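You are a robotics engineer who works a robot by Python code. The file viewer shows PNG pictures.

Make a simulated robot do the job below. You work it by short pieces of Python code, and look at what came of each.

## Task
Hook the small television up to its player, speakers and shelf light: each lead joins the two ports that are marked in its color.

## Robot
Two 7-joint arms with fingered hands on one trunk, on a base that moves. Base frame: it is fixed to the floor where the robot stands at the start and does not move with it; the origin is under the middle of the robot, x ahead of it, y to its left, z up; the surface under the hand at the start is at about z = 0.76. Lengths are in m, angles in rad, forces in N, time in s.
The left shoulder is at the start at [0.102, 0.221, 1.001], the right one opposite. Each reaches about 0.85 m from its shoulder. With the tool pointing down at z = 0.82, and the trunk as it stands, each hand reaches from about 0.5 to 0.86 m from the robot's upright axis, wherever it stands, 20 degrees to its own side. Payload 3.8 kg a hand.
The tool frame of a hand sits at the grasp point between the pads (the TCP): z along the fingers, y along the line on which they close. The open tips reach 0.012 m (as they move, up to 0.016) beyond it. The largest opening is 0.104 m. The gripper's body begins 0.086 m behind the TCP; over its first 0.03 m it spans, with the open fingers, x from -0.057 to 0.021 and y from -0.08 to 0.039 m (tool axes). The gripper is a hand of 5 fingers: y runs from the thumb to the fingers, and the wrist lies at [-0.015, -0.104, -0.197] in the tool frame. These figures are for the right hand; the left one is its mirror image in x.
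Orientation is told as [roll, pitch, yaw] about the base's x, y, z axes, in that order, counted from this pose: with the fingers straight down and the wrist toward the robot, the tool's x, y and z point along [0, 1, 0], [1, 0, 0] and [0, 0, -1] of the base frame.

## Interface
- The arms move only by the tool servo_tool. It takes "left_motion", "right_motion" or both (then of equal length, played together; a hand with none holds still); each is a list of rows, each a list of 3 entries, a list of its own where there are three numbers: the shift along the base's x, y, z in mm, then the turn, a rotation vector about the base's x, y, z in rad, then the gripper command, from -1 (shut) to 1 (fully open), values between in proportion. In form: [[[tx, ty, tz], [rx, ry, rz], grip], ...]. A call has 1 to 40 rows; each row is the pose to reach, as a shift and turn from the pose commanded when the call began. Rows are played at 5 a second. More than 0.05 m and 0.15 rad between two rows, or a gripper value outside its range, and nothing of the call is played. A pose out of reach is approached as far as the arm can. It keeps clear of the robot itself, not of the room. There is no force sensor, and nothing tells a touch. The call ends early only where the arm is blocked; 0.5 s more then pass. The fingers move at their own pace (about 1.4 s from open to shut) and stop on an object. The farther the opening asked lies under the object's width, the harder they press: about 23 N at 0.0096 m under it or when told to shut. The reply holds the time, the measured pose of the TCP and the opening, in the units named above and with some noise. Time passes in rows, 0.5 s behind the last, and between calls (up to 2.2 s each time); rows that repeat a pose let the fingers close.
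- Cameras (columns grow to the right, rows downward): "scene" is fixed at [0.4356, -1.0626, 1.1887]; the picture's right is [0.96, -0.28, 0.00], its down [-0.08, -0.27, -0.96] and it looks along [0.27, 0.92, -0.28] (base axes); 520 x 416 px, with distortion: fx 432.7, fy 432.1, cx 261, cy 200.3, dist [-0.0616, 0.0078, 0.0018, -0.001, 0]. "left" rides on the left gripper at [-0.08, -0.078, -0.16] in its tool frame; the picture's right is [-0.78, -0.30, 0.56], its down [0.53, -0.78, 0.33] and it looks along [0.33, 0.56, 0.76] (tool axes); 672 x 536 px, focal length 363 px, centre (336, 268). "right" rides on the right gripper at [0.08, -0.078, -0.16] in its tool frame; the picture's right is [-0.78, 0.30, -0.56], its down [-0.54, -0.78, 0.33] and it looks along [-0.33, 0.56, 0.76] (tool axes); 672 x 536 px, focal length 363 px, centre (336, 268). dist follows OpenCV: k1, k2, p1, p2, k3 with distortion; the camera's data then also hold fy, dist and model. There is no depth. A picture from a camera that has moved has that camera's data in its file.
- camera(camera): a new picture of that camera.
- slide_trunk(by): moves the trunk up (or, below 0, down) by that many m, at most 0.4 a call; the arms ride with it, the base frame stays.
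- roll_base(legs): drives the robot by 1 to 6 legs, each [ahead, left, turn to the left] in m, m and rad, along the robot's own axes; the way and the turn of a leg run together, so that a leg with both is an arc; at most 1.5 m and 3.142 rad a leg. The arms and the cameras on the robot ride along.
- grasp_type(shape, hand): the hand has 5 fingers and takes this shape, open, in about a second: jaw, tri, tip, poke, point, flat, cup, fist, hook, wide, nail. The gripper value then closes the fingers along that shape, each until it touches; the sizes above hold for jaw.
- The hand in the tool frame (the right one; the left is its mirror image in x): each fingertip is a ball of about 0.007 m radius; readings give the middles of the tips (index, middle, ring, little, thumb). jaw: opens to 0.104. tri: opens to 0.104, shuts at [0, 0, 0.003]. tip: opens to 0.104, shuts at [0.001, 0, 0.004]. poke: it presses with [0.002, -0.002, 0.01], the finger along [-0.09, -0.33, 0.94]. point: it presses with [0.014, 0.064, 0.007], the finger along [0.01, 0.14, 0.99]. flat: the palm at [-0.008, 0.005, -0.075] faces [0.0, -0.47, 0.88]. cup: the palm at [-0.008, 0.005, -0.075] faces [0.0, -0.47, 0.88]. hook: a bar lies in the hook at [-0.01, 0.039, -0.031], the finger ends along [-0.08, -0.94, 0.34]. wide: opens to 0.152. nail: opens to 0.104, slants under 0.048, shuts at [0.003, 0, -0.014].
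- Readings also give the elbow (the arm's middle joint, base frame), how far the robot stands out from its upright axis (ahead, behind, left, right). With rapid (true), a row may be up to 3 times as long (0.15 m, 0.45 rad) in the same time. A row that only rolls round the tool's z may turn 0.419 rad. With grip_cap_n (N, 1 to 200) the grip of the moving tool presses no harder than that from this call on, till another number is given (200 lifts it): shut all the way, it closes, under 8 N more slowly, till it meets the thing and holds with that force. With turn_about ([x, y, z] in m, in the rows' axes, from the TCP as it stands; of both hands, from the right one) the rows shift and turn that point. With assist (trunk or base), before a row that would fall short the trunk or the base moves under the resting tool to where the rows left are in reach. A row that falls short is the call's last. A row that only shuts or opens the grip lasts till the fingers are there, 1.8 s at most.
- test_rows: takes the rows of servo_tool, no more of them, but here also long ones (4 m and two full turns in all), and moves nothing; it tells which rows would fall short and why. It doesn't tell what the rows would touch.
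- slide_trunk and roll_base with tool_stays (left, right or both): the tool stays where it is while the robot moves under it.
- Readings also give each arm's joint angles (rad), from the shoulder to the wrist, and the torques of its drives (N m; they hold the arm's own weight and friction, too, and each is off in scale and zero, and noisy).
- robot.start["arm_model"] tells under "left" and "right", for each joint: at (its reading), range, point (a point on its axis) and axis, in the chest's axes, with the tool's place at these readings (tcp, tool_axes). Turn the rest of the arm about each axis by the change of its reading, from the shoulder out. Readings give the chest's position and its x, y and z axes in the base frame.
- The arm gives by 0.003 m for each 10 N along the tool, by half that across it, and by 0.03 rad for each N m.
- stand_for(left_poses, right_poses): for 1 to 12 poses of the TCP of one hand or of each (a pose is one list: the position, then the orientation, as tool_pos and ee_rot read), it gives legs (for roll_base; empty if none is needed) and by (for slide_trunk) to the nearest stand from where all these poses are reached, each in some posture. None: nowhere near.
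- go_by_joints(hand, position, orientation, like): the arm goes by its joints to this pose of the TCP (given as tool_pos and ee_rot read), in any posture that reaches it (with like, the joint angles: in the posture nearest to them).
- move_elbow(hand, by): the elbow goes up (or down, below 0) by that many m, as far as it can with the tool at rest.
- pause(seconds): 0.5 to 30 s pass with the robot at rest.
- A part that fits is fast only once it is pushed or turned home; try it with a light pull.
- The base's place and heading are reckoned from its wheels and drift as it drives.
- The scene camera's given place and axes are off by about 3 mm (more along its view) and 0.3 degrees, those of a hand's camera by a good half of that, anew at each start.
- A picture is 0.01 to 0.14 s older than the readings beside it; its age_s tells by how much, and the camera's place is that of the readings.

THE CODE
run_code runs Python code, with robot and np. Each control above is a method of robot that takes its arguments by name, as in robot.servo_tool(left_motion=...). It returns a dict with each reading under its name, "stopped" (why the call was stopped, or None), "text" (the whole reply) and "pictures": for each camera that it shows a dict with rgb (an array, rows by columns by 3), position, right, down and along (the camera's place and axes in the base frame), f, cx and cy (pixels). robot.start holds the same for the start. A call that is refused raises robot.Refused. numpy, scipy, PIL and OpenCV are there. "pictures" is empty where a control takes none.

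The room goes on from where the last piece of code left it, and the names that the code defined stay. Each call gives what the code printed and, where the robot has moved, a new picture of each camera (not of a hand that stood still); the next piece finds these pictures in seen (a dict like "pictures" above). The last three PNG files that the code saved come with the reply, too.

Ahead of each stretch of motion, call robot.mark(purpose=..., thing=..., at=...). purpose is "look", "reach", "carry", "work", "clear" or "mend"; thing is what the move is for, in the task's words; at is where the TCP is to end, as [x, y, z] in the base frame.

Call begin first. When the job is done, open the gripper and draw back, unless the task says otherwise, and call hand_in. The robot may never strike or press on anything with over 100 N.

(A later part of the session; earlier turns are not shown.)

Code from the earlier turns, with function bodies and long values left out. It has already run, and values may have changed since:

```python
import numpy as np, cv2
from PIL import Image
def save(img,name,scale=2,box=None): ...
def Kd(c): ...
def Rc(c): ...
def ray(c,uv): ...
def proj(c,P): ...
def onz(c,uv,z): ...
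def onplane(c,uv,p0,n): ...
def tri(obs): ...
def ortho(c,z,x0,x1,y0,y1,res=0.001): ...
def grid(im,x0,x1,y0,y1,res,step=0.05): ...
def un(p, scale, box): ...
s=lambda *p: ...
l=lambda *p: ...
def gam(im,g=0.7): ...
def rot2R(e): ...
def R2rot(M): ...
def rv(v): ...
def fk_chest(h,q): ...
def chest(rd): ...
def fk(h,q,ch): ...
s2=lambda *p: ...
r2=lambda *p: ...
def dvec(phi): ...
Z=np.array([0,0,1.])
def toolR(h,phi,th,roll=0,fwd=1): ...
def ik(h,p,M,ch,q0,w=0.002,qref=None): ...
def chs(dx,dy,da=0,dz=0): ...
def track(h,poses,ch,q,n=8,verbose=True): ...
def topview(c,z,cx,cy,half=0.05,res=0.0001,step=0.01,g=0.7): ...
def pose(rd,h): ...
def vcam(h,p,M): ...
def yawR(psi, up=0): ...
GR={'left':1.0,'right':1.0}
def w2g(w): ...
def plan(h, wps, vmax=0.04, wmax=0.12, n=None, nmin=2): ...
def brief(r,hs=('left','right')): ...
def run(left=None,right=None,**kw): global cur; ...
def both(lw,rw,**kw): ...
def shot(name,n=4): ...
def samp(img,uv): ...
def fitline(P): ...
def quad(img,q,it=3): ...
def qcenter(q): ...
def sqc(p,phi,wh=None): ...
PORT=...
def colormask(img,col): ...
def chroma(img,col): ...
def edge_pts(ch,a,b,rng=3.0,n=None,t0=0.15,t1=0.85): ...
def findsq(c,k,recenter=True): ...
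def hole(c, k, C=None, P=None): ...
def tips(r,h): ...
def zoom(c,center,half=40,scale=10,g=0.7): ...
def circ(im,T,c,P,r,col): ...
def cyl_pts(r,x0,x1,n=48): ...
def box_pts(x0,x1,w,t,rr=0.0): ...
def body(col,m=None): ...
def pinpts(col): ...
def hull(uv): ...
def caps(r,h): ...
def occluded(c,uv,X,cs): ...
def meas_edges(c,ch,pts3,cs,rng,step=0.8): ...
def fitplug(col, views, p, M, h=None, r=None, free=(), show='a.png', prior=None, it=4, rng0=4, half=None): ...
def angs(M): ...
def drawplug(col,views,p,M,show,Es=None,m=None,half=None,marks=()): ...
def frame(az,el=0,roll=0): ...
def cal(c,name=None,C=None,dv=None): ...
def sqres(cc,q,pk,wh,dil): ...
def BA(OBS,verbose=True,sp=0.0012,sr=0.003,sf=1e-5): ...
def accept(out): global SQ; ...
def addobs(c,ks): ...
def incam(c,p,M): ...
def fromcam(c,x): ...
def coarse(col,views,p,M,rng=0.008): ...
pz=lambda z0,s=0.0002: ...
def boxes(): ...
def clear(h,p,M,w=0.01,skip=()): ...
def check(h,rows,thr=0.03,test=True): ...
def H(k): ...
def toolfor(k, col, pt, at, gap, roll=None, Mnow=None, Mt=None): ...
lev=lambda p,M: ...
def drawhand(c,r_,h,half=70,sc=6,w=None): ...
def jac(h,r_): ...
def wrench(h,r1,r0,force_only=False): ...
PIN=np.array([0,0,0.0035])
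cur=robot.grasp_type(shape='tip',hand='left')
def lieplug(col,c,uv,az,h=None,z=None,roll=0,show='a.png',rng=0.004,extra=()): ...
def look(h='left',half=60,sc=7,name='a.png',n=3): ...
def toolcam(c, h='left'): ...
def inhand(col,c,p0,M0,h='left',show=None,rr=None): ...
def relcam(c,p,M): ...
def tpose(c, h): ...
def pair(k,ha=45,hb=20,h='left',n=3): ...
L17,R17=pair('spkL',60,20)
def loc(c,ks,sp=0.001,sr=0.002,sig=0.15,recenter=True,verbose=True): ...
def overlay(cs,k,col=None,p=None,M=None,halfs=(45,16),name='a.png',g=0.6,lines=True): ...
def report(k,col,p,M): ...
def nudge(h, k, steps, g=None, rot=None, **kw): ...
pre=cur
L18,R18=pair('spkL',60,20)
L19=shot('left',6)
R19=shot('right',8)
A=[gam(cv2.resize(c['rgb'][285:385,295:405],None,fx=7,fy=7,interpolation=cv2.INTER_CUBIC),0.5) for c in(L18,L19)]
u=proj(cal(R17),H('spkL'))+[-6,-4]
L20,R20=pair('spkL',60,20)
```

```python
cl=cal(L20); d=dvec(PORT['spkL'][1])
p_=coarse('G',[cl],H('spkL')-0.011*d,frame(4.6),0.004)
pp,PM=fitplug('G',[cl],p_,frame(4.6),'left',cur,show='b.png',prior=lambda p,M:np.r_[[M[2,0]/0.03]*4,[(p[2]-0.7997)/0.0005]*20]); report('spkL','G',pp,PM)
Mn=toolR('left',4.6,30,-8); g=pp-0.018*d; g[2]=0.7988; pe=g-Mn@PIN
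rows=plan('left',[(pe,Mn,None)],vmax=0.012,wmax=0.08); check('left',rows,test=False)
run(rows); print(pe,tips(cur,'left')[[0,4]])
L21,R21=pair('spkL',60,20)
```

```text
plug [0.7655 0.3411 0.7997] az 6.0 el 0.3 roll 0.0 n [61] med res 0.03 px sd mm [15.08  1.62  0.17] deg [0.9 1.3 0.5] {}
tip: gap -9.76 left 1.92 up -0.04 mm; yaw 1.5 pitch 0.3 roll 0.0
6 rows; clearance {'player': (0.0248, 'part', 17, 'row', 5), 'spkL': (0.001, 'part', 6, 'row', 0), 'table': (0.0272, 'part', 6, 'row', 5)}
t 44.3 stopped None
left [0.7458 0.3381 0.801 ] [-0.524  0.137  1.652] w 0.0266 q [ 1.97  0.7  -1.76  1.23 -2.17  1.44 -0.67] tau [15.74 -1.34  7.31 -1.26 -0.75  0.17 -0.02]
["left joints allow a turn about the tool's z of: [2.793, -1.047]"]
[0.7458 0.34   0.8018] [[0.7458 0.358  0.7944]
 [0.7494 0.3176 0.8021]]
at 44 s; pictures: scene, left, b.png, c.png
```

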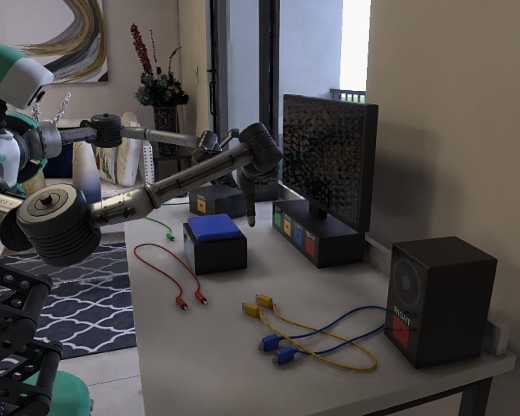

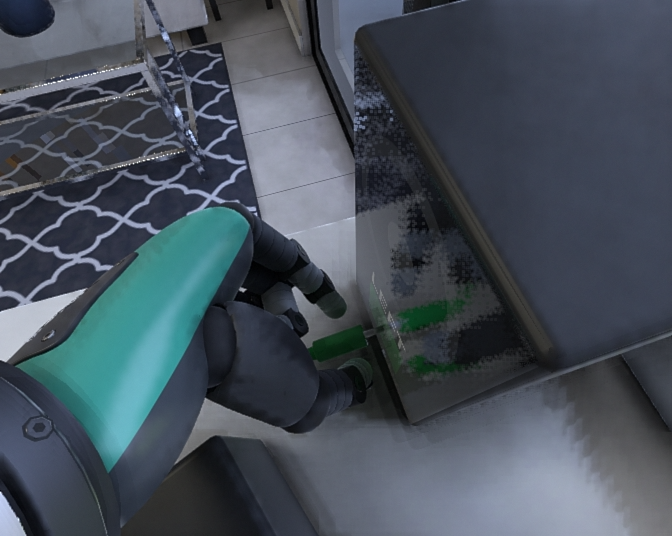

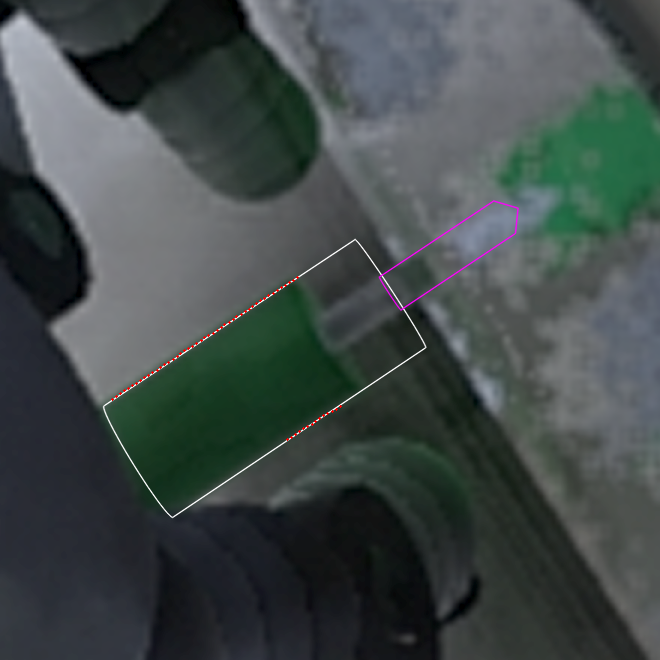

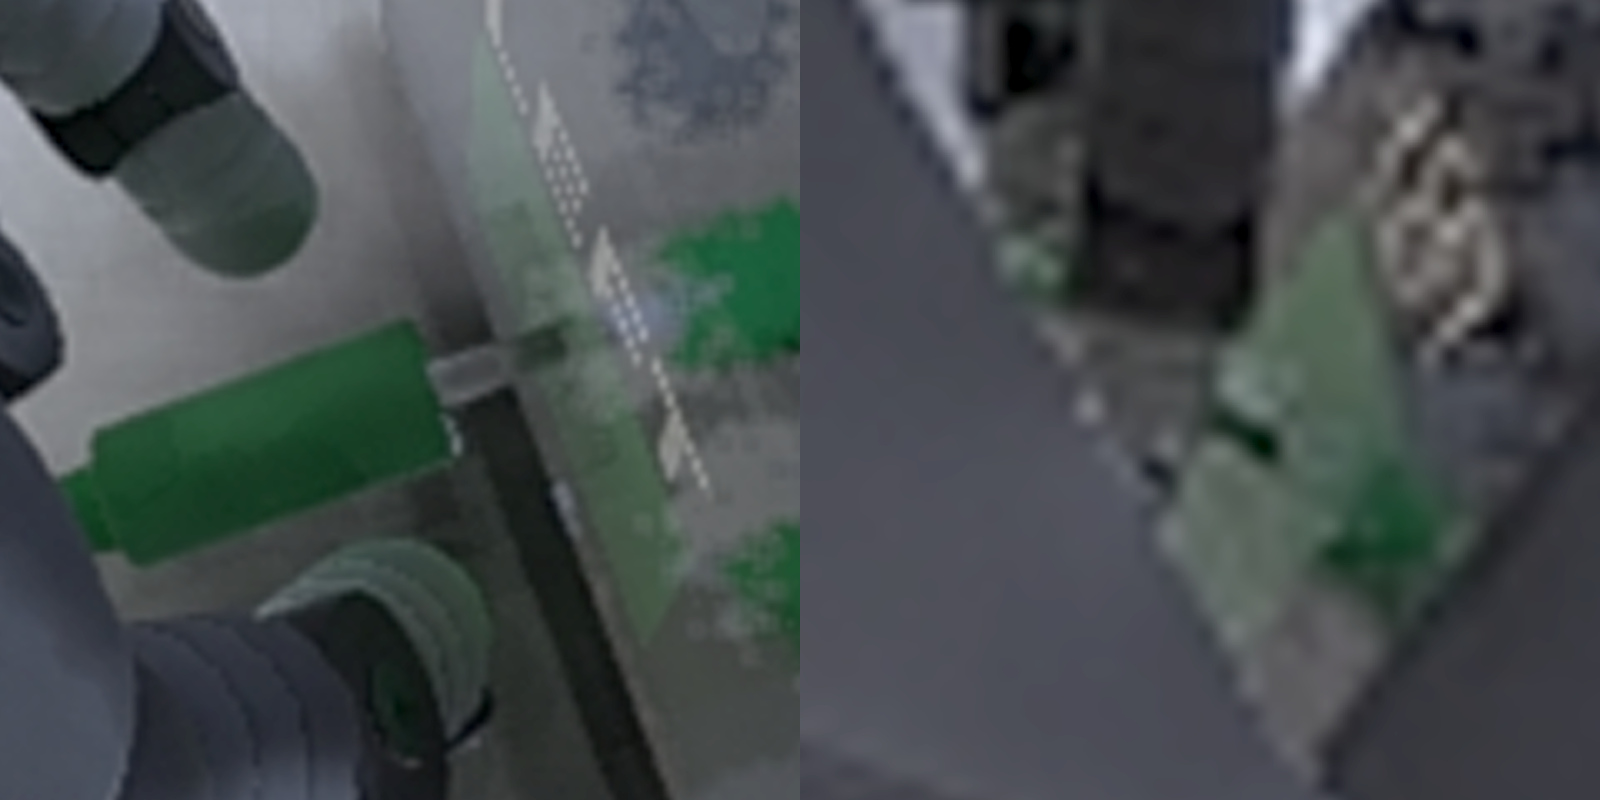

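```python
cl=cal(L21); p_=coarse('G',[cl],H('spkL')-0.011*d,frame(4.6),0.002)
pp,PM=fitplug('G',[cl],p_,frame(4.6),'left',cur,show='b.png',prior=lambda p,M:np.r_[[M[2,0]/0.03]*4,[(p[2]-0.7997)/0.0005]*20]); report('spkL','G',pp,PM)
p,M=tpose(L21,'left'); e=(pp-0.017*d)-(p+M@PIN); e=np.array([e@d,e@dvec(94.6),e[2]-0.0008])*1000; print(e)
g0=GR['left']; t=[float(a) for a in d*e[0]+dvec(94.6)*e[1]+Z*e[2]]
run([[[a*0.6 for a in t],[0,0,0],g0],[t,[0,0,0],g0],[t,[0,0,0],-1]],grip_cap_n=200); print(cur['left_fingertips'],wrench('left',cur,pre,True))
L22,R22=pair('spkL',60,20)
```

```text
plug [0.7577 0.3394 0.7997] az 4.5 el 6.1 roll 0.0 n [158] med res 0.07 px sd mm [0.12 0.06 0.12] deg [0.9 0.8 0. ] {}
tip: gap -1.72 left 0.45 up 1.36 mm; yaw -0.1 pitch 6.1 roll 0.0
[-6.6842 -3.0232  0.4739]
t 46.4 stopped None
left [0.7393 0.3367 0.8013] [-0.52   0.138  1.654] w 0.0065 q [ 1.98  0.72 -1.76  1.27 -2.17  1.45 -0.65] tau [16.02 -1.27  7.35  0.01 -0.71 -0.19  0.01]
["left joints allow a turn about the tool's z of: [2.793, -1.047]"]
[[-0.001, 0.0066, 0.0035], [0.009, -0.0039, -0.049], [0.0243, -0.0066, -0.0572], [0.0359, -0.0083, -0.0641], [-0.0006, -0.0138, 0.0026]] [-0.3064  0.5631  0.2052]
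at 46 s; pictures: scene, left, b.png, c.png
```

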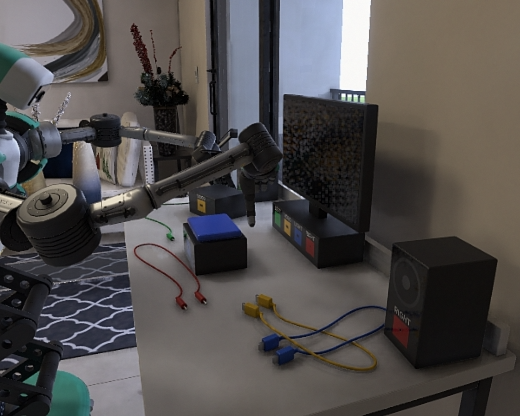

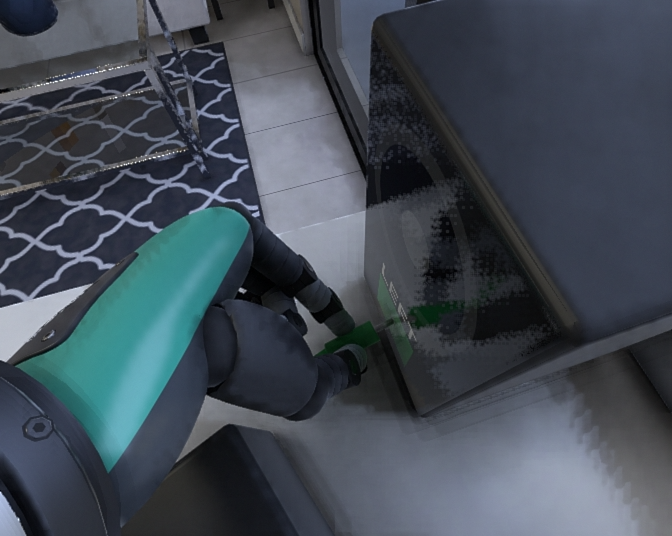

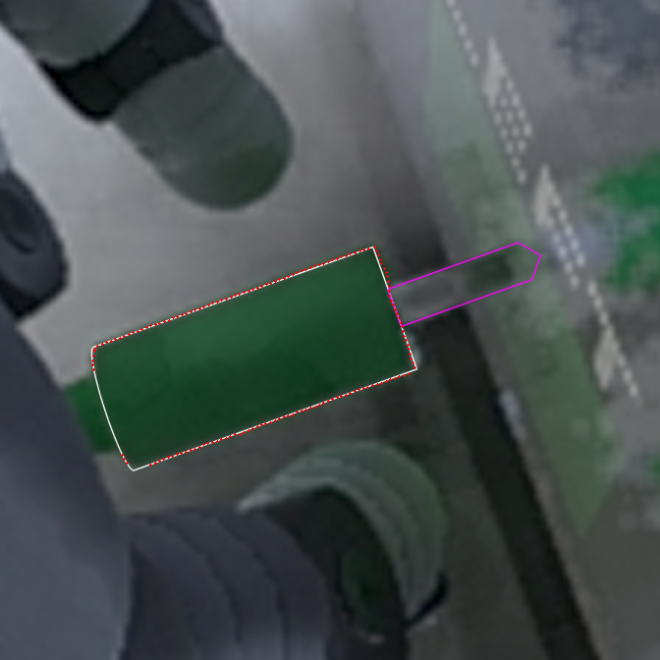

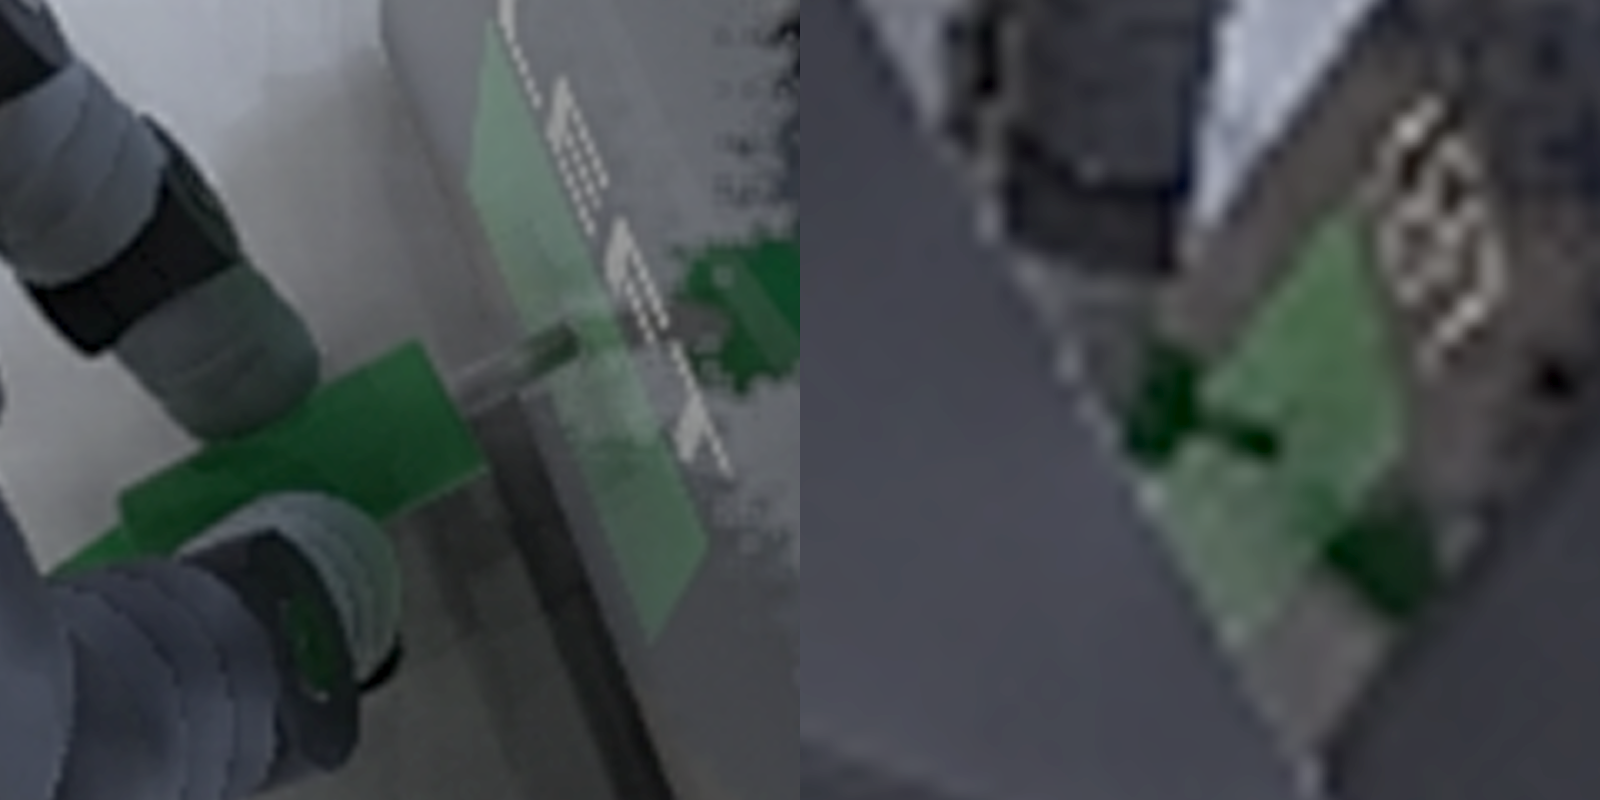

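```python
cl=loc(L22,['spkL']); cr=loc(R22,['spkL'])
def thru(k,s=0.0003,n=20):
    def f(p,M):
        d=dvec(PORT[k][1]); a=M[:,0]; X=p+a*((H(k)-p)@d)/(a@d)-H(k); return np.r_[[X@dvec(PORT[k][1]+90)/(2*s)]*n,[X[2]/s]*n]
    return f
M_=frame(10,9); p_=coarse('G',[cl],H('spkL')-0.0115*M_[:,0],M_,0.002)
pp,PM=fitplug('G',[cl],p_,M_,'left',cur,show=None,prior=thru('spkL')); report('spkL','G',pp,PM)
overlay([cl,cr],'spkL','G',pp,PM)
p,M=tpose(L22,'left'); f=np.array(cur['left_fingertips']); mid=p+M@(f[0]+f[4])/2; print('pinch rel. plug',(mid-pp)@PM*1000)
```

```text
left dv [ 0.5  0.5 -0.5  0.8  0.7 -0.7] res [-0.04  0.03 -0.08 -0.09 -0.04 -0.05 -0.02  0.08] e [np.float64(0.08)]
right dv [ 0.5  0.8 -0.3  1.7  0.2 -1.1] res [-0.5  -0.21 -2.24 -0.19 -0.7   0.02 -1.04  0.08] e [np.float64(0.08)]
plug [0.7586 0.3373 0.7984] az 12.6 el 6.7 roll -0.4 n [73] med res 0.07 px sd mm [0.21 0.16 0.39] deg [0.9 2.  0.6] {}
tip: gap -2.33 left 0.19 up 0.28 mm; yaw 8.0 pitch 6.7 roll -0.4
pinch rel. plug [-15.7869   1.7356   2.9598]
at 46 s; pictures: a.png
```

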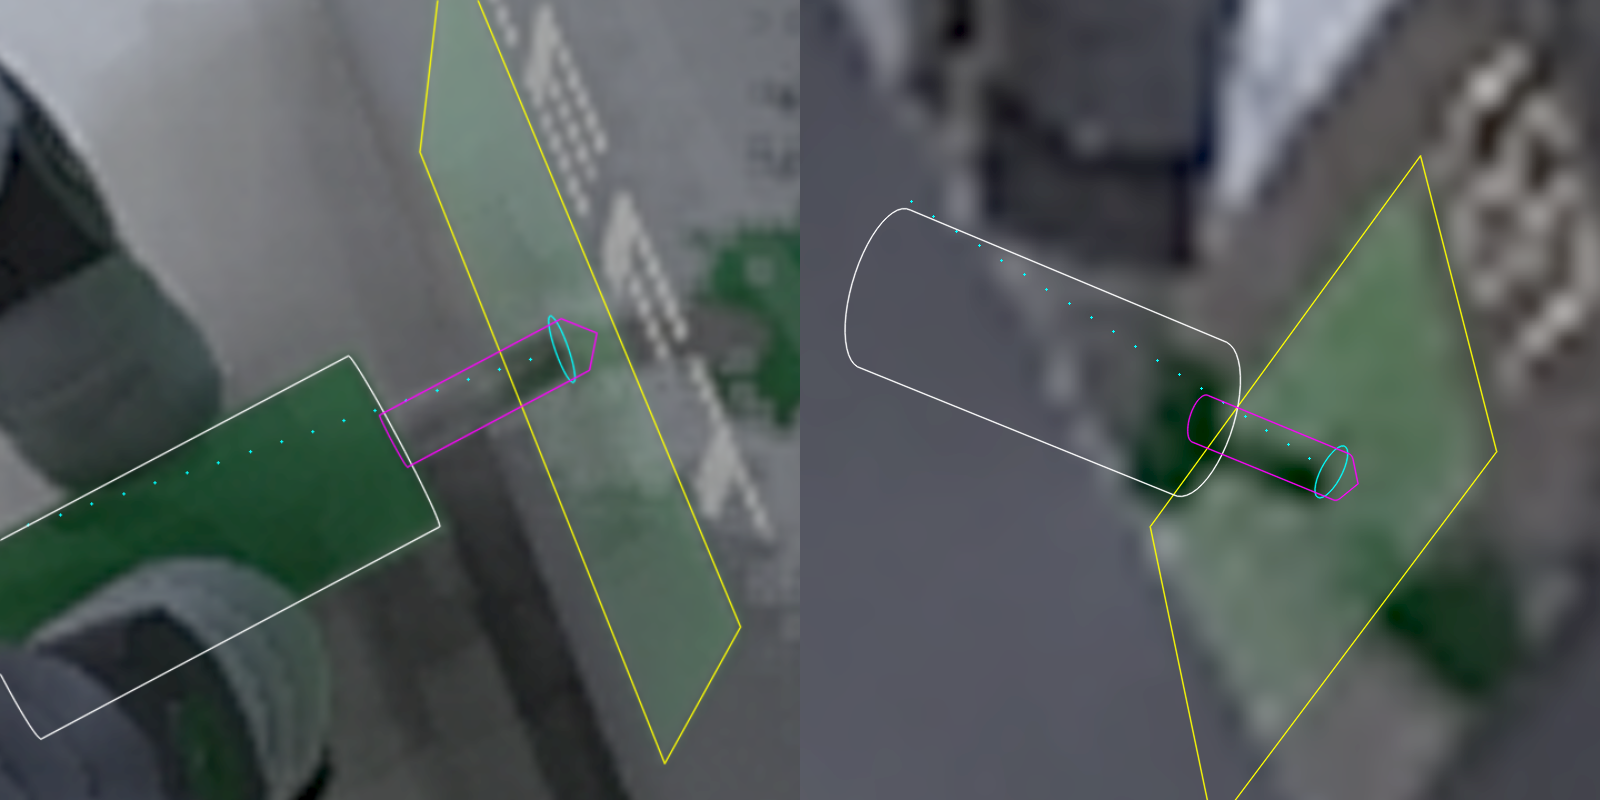

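```python
robot.mark(purpose='work',thing='green lead into the left speaker',at=[0.752,0.341,0.804])
def swingpush(h,k,PM,fw,up=0,hole=None,nrot=2,c=None,**kw):
    d=dvec(PORT[k][1]); a=PM[:,0]; ax=np.cross(a,d); w=ax/np.linalg.norm(ax)*np.arctan2(np.linalg.norm(ax),a@d)
    p,M=tpose(c,h); o=(H(k) if hole is None else hole)-p; rows=[]
    for i,f_ in enumerate(fw):
        wi=w*min(1,(i+1)/nrot); t=(o-rv(wi)@o)*1000+d*f_+Z*up*min(1,(i+1)/(len(fw)-1))
        rows.append([[float(x) for x in t],[float(x) for x in wi],GR[h]])
    return run(**{h:rows},**kw)
pre=cur
swingpush('left','spkL',PM,[0.3,1,5,9,12.5,14],up=1.0,c=L22); print(cur['left_fingertips'],wrench('left',cur,pre,True))
L23,R23=pair('spkL',50,20)
```

```text
t 48.1 stopped None
left [0.7521 0.3429 0.8106] [-0.408  0.147  1.523] w 0.0016 q [ 1.99  0.67 -1.73  1.11 -2.08  1.41 -0.95] tau [12.32 -3.7   5.57 -0.48  0.33 -0.71  0.  ]
["left joints allow a turn about the tool's z of: [1.571, -0.524]"]
[[-0.0031, 0.0013, 0.0025], [0.0091, -0.0036, -0.0567], [0.0258, -0.0058, -0.0627], [0.036, -0.0069, -0.0692], [0.0011, -0.0072, 0.0006]] [-3.4877  1.886   7.9931]
at 48 s; pictures: scene, left, c.png
```

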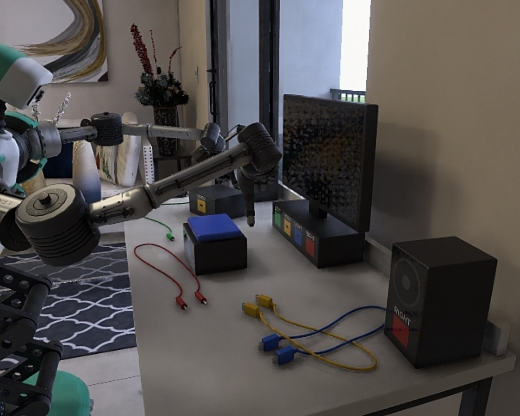

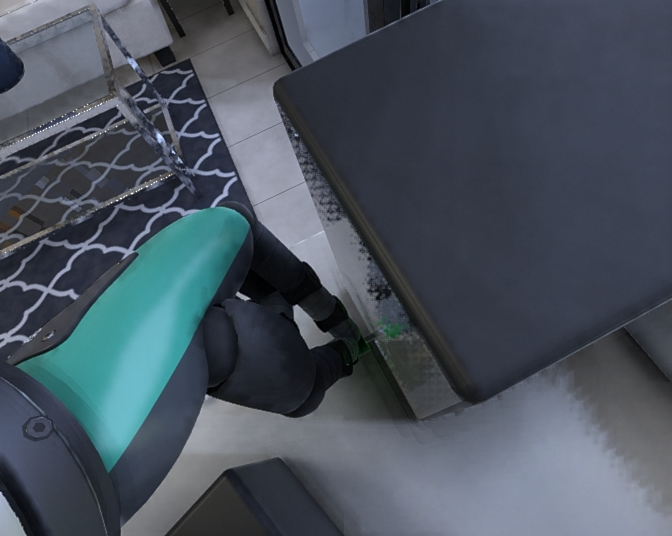

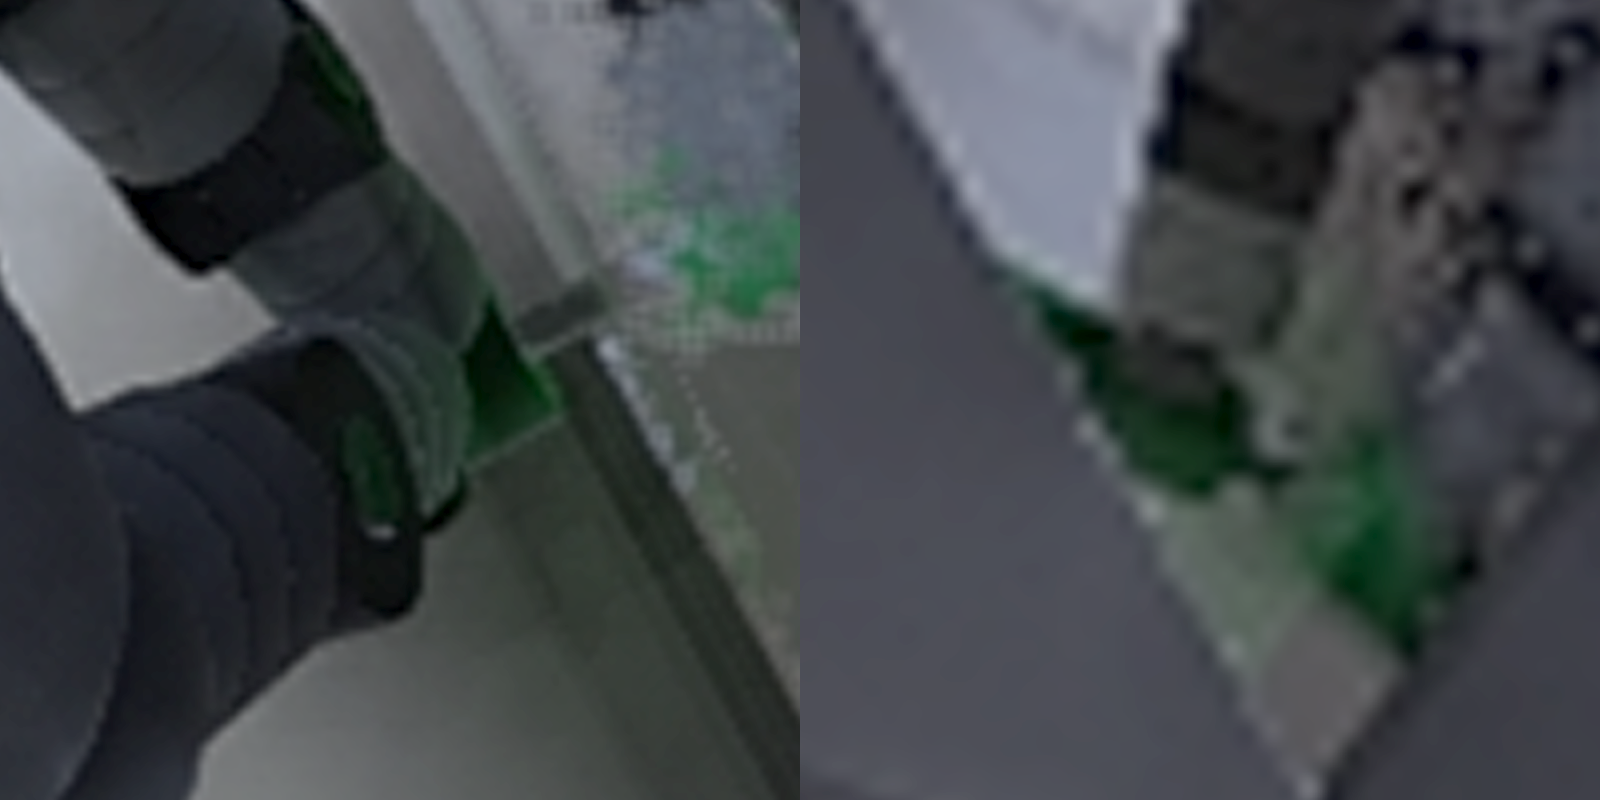

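```python
robot.mark(purpose='mend',thing='green lead into the left speaker',at=[0.727,0.337,0.80])
g0=w2g(0.024)
run([[[0,0,0.5],[0,0,0],g0]])
p,M=pose(cur,'left'); Mn=toolR('left',4.6,30,-6); g=H('spkL')-d*(0.0065+0.027+0.009)+Z*0.001; pe=g-Mn@PIN
rows=plan('left',[(pe,Mn,None)],vmax=0.012,wmax=0.08); check('left',rows,test=False)
run(rows); print(pe,tips(cur,'left')[[0,4]])
L24,R24=pair('spkL',60,20)
cl=loc(L24,['spkL']); cr=loc(R24,['spkL'])
M_=frame(4.6,3); p_=coarse('G',[cl],H('spkL')-0.0065*M_[:,0],M_,0.002)
pp,PM=fitplug('G',[cl],p_,M_,'left',cur,show=None,prior=thru('spkL')); report('spkL','G',pp,PM)
overlay([cl,cr],'spkL','G',pp,PM,halfs=(70,18))
```

```text
t 49.2 stopped None
left [0.7534 0.3411 0.8057] [-0.407  0.15   1.527] w 0.0258 q [ 1.98  0.67 -1.74  1.11 -2.08  1.4  -0.94] tau [16.05 -0.72  6.42 -1.31 -0.84  0.    0.05]
["left joints allow a turn about the tool's z of: [1.571, -0.524]"]
5 rows; clearance {'player': (0.0149, 'part', 3, 'row', 4), 'spkL': (0.0078, 'part', 6, 'row', 0), 'table': (0.0299, 'part', 6, 'row', 4)}
t 50.5 stopped None
left [0.7266 0.338  0.8049] [-0.529  0.1    1.652] w 0.026 q [ 1.99  0.75 -1.77  1.36 -2.21  1.5  -0.61] tau [15.13 -1.57  7.4  -1.1  -0.8   0.11 -0.05]
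["left joints allow a turn about the tool's z of: [2.443, -1.396]"]
[0.7257 0.3367 0.8038] [[0.7268 0.3569 0.8002]
 [0.7295 0.3177 0.8037]]
left dv [ 0.2  0.7  0.2  1.2  1.5 -2.2] res [-0.06  0.05 -0.13  0.03 -0.09  0.02 -0.13  0.1 ] e [np.float64(0.06)]
right dv [ 0.2  0.5 -0.2  1.9  0.6 -1. ] res [-0.43  0.02 -2.41 -0.03 -0.79  0.06 -1.05  0.23] e [np.float64(0.09)]
plug [0.7631 0.3396 0.7997] az 4.4 el 1.1 roll 0.1 n [138] med res 0.06 px sd mm [0.09 0.07 0.16] deg [0.9 1.2 0.4] {}
tip: gap -7.25 left 0.15 up 0.17 mm; yaw -0.1 pitch 1.1 roll 0.1
at 50 s; pictures: scene, left, c.png, a.png
```

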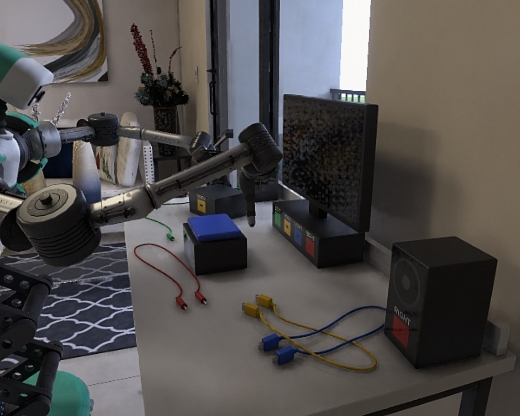

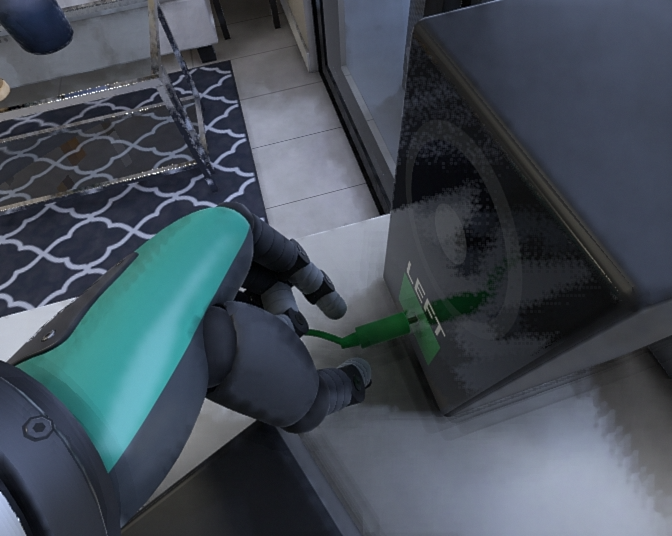

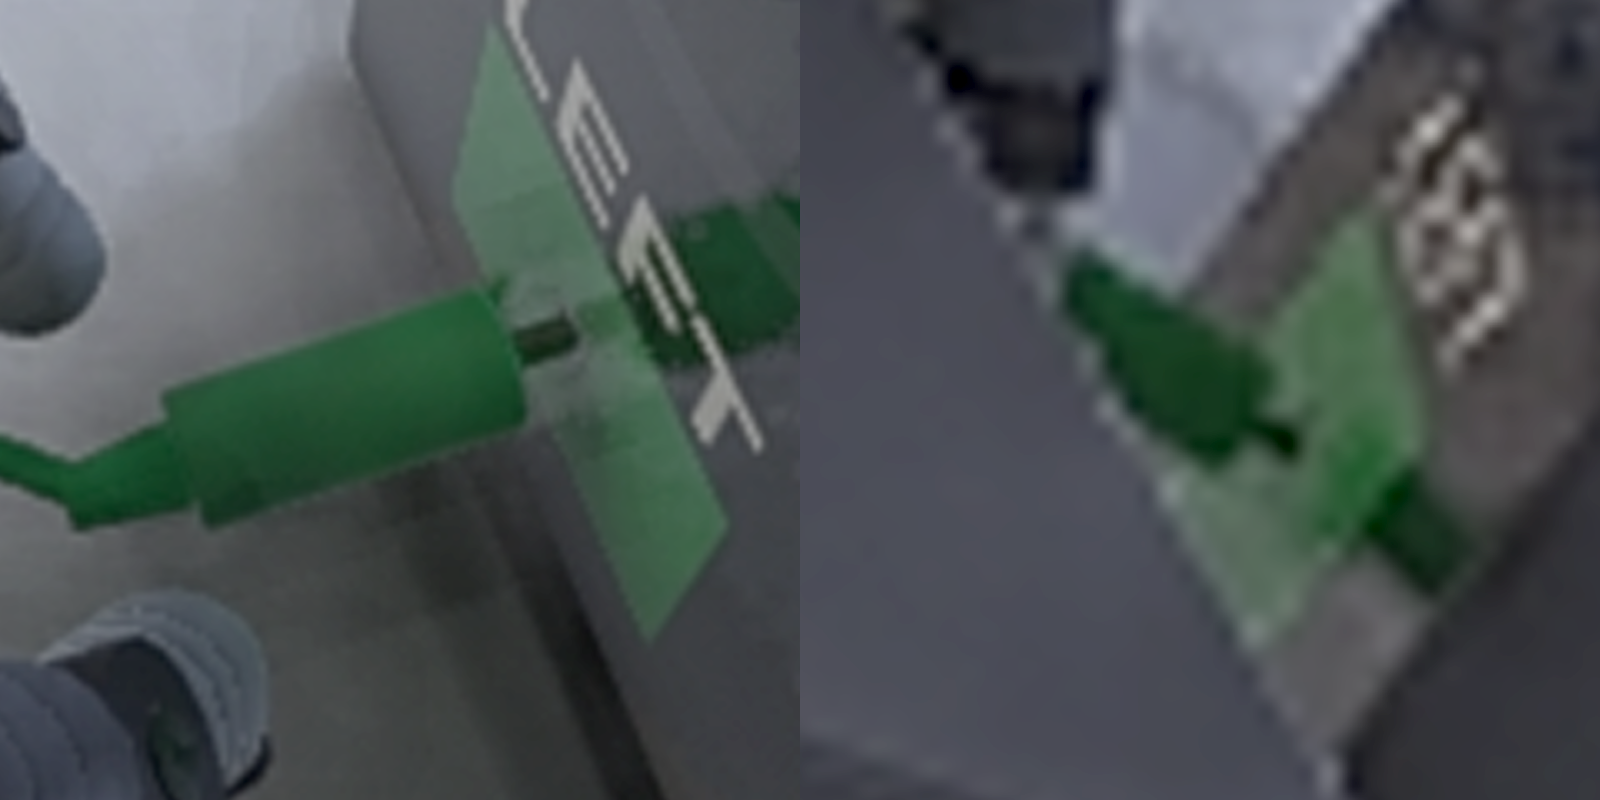

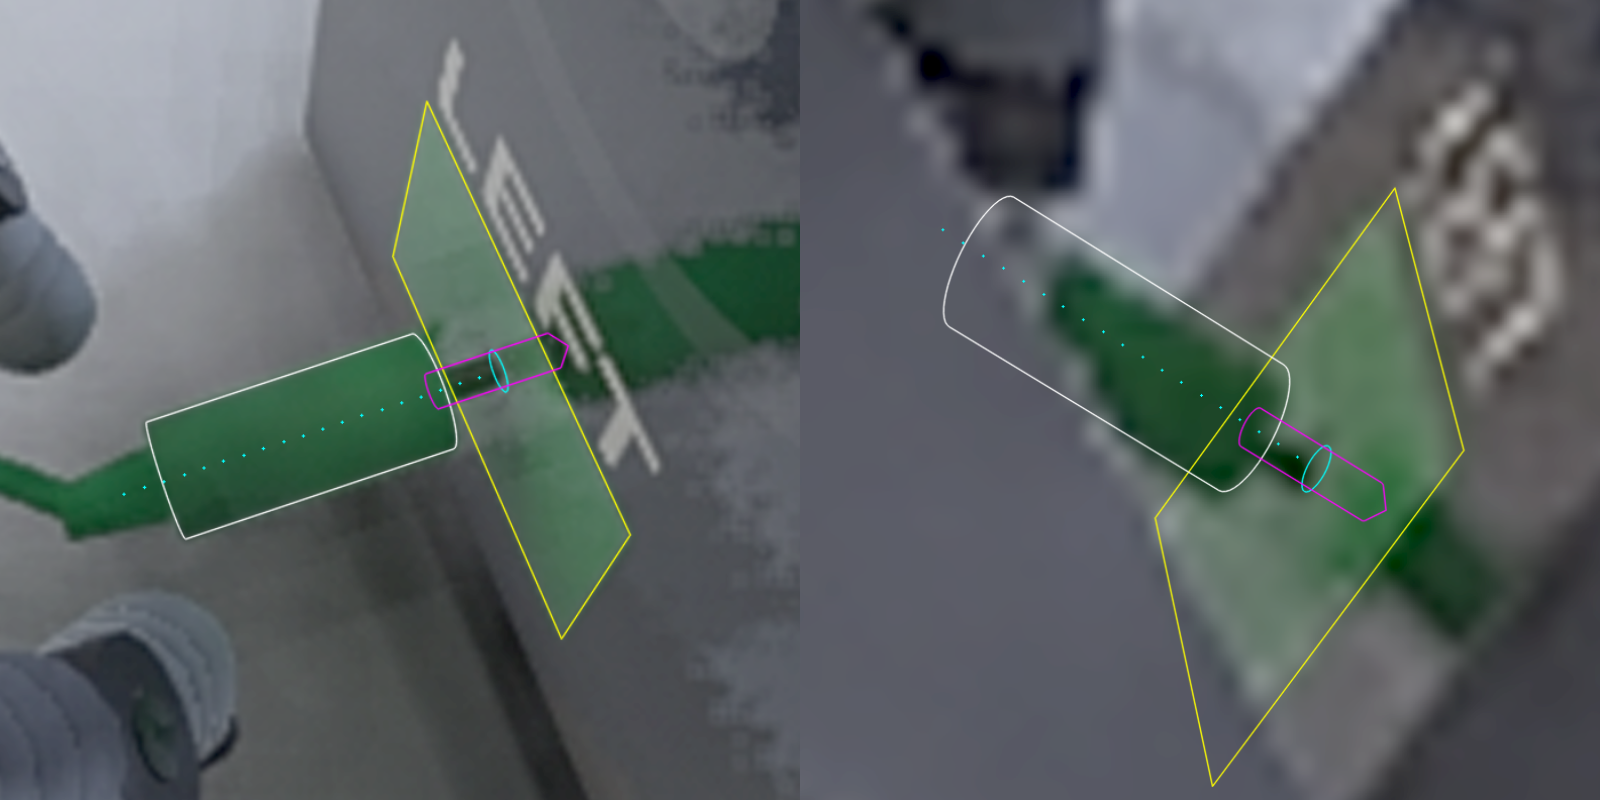

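```python
p,M=tpose(L24,'left'); e=(pp-0.034*PM[:,0])-(p+M@PIN); e=np.array([e@d,e@dvec(94.6)+0.001,e[2]-0.0018])*1000; print(e)
t=[float(a) for a in d*e[0]+dvec(94.6)*e[1]+Z*e[2]]; g1_=w2g(0.004)
run([[[a*0.7 for a in t],[0,0,0],g0],[t,[0,0,0],w2g(0.018)],[t,[0,0,0],g1_]]); print(cur['left_fingertips'],wrench('left',cur,pre,True))
L25=look(half=70,sc=6)
```

```text
[ 0.2846 -2.064  -5.5827]
t 52.7 stopped None
left [0.7268 0.3357 0.8003] [-0.527  0.097  1.653] w 0.0064 q [ 1.98  0.74 -1.77  1.36 -2.21  1.49 -0.61] tau [16.09 -1.43  8.19 -1.67 -0.89  0.02  0.09]
["left joints allow a turn about the tool's z of: [2.443, -1.396]"]
[[-0.0006, 0.0073, 0.0036], [0.0094, -0.003, -0.0529], [0.0246, -0.0071, -0.0608], [0.0361, -0.0085, -0.0657], [0.0002, -0.0094, 0.0028]] [ 0.0492 -1.2204 -0.9654]
at 53 s; pictures: scene, left, a.png
```

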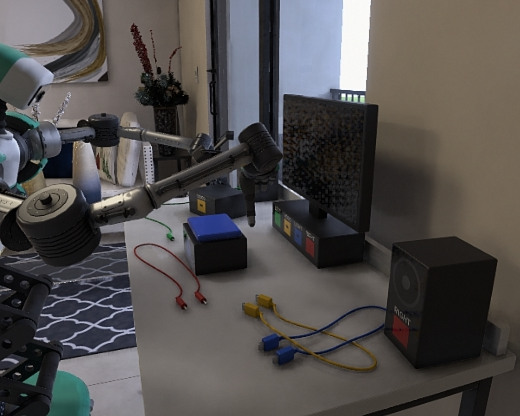

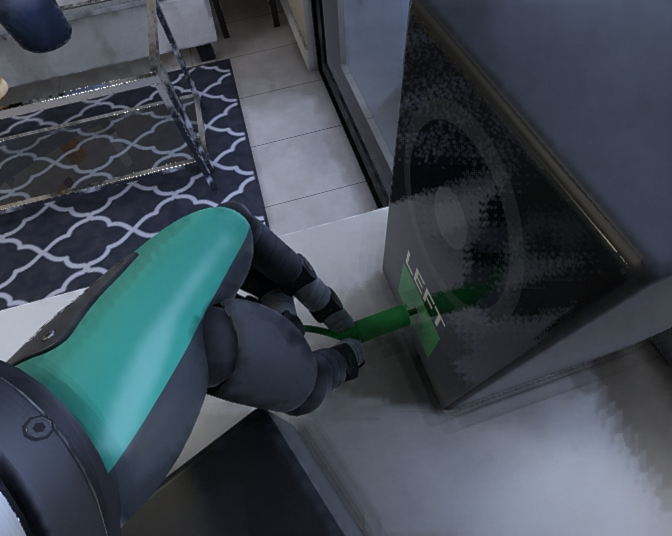

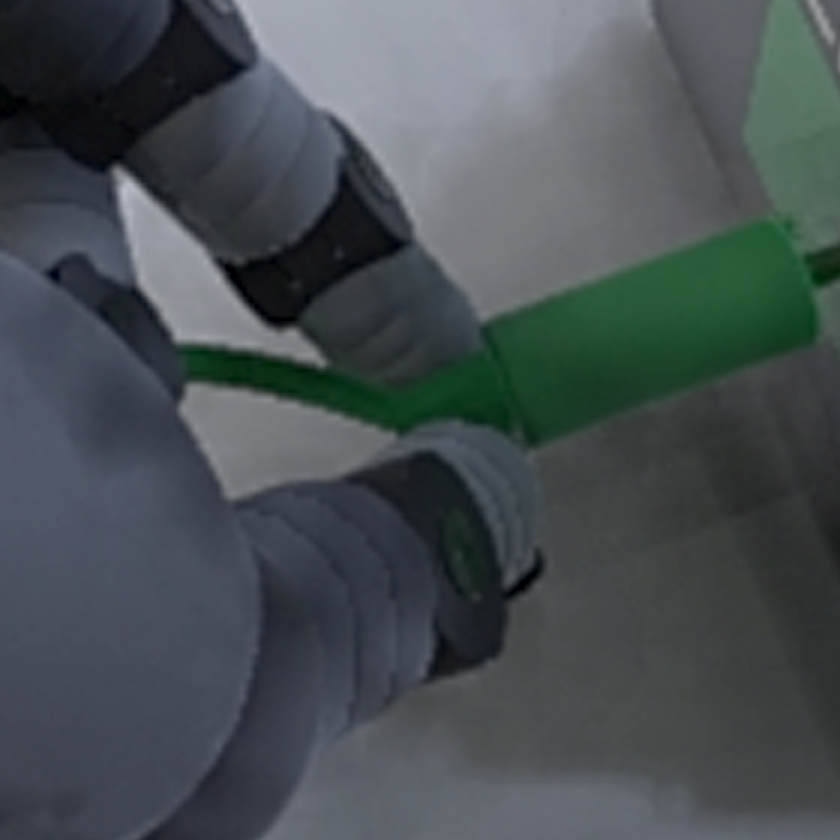

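```python
robot.mark(purpose='work',thing='green lead into the left speaker',at=[0.737,0.3365,0.8003])
pre=cur
nudge('left','spkL',[(2.5,0,0),(5,0,0.3),(7.5,0,0.5),(10,0,0.5)]); print(cur['left_fingertips'],wrench('left',cur,pre,True))
L26,R26=pair('spkL',50,20)
```

```text
t 54.0 stopped None
left [0.7341 0.3363 0.8002] [-0.524  0.101  1.655] w 0.004 q [ 1.97  0.72 -1.77  1.3  -2.21  1.48 -0.63] tau [17.38 -2.42  8.38 -2.16 -1.8  -1.56  0.16]
["left joints allow a turn about the tool's z of: [2.618, -1.047]"]
[[-0.0006, 0.0078, 0.0036], [0.0089, -0.004, -0.051], [0.0248, -0.0066, -0.0592], [0.0358, -0.0073, -0.0649], [0.0006, -0.0098, 0.0033]] [-9.9624 -0.2679  1.9164]
at 54 s; pictures: scene, left, c.png
```

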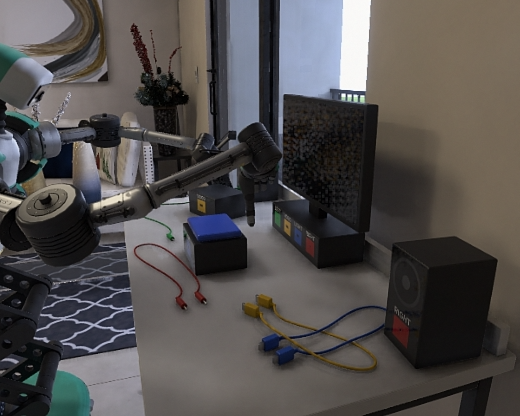

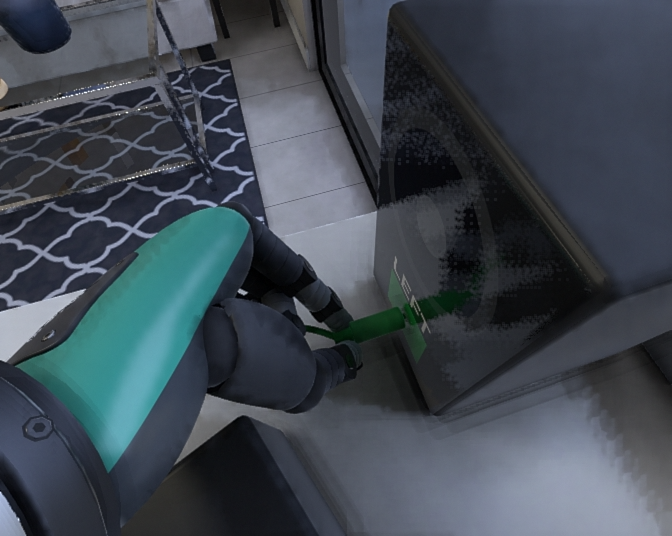

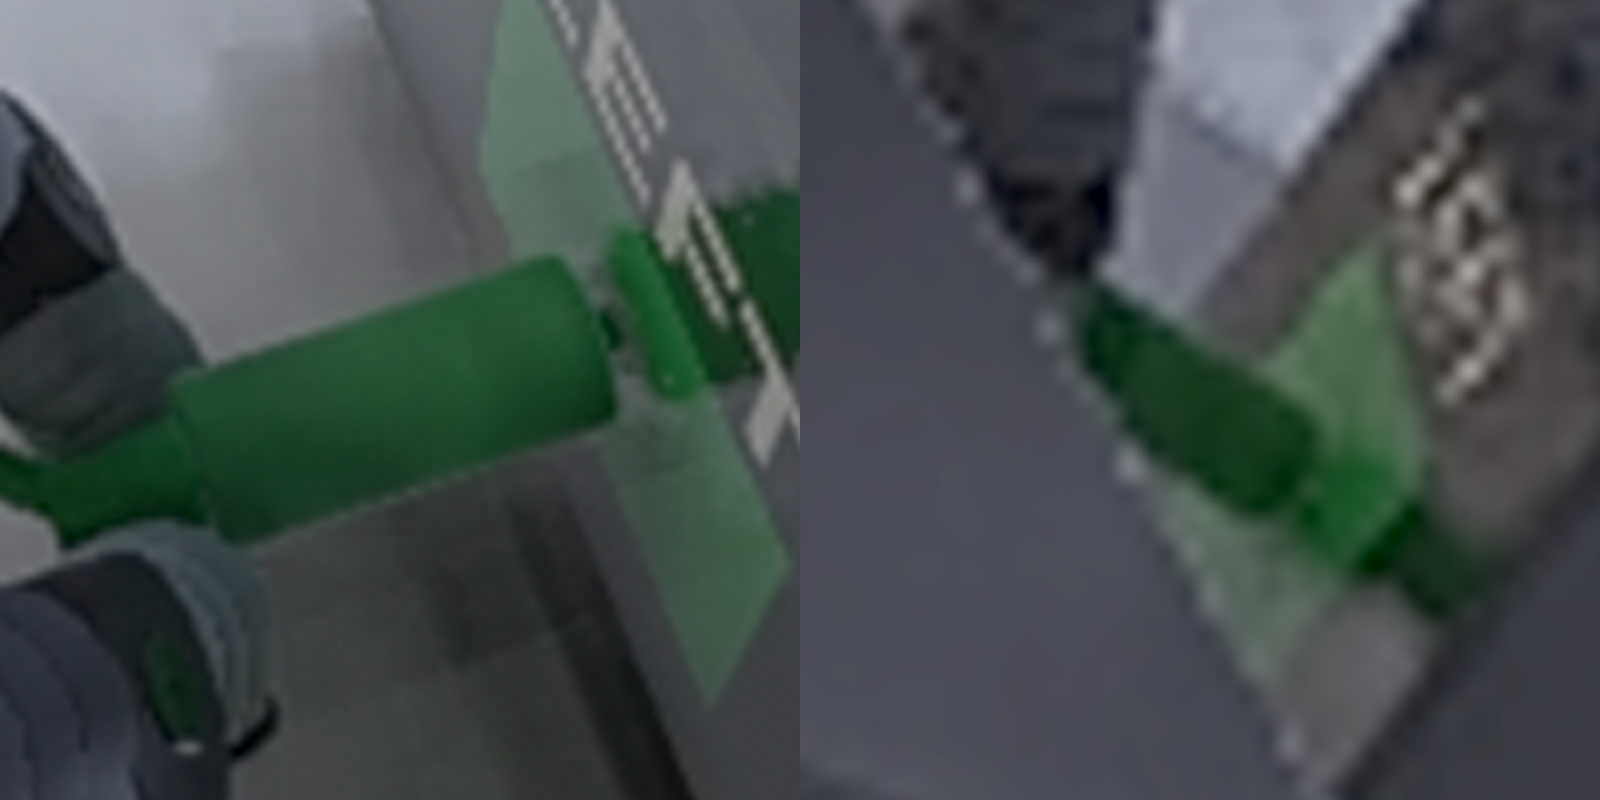

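```python
def gapfit(c,k,col,gap,h='left',name='a.png',other=None,roll=0):
    cl=loc(c,[k],recenter=False); M_=frame(PORT[k][1],0,roll); p_=H(k)-gap*M_[:,0]
    pp,PM=fitplug(col,[cl],p_,M_,h,c['cur'],show=None,prior=thru(k)); report(k,col,pp,PM); print('body gap mm',((H(k)-pp)@dvec(PORT[k][1])*1000).round(2))
    return pp,PM
gapfit(L26,'spkL','G',0.0025)
nudge('left','spkL',[(1.5,0,0),(3,0,0)]); print(cur['left_fingertips'],wrench('left',cur,pre,True))
L27,R27=pair('spkL',50,20)
```

```text
left dv [ 0.2  0.1  0.2  0.6  0.6 -1.6] res [ 0.    0.07 -0.21  0.02 -0.11 -0.02  0.02  0.06] e [np.float64(0.07)]
plug [0.7673 0.3399 0.7999] az 5.8 el -3.0 roll -0.0 n [119] med res 0.08 px sd mm [0.12 0.07 0.12] deg [0.9 1.8 0.6] {}
tip: gap -11.42 left 0.46 up -0.57 mm; yaw 1.3 pitch -3.0 roll -0.0
body gap mm 2.56
t 54.8 stopped None
left [0.7402 0.3354 0.8007] [-0.526  0.099  1.65 ] w 0.0016 q [ 1.97  0.71 -1.77  1.28 -2.21  1.47 -0.64] tau [16.85 -2.47  8.45 -0.98 -1.26 -0.76  0.1 ]
["left joints allow a turn about the tool's z of: [2.618, -1.047]"]
[[-0.0009, 0.0112, 0.0055], [0.0088, -0.0044, -0.0495], [0.025, -0.0056, -0.0574], [0.0354, -0.0082, -0.0633], [0.0021, -0.0108, 0.0028]] [-3.887   0.9504  0.0856]
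at 55 s; pictures: scene, left, c.png
```

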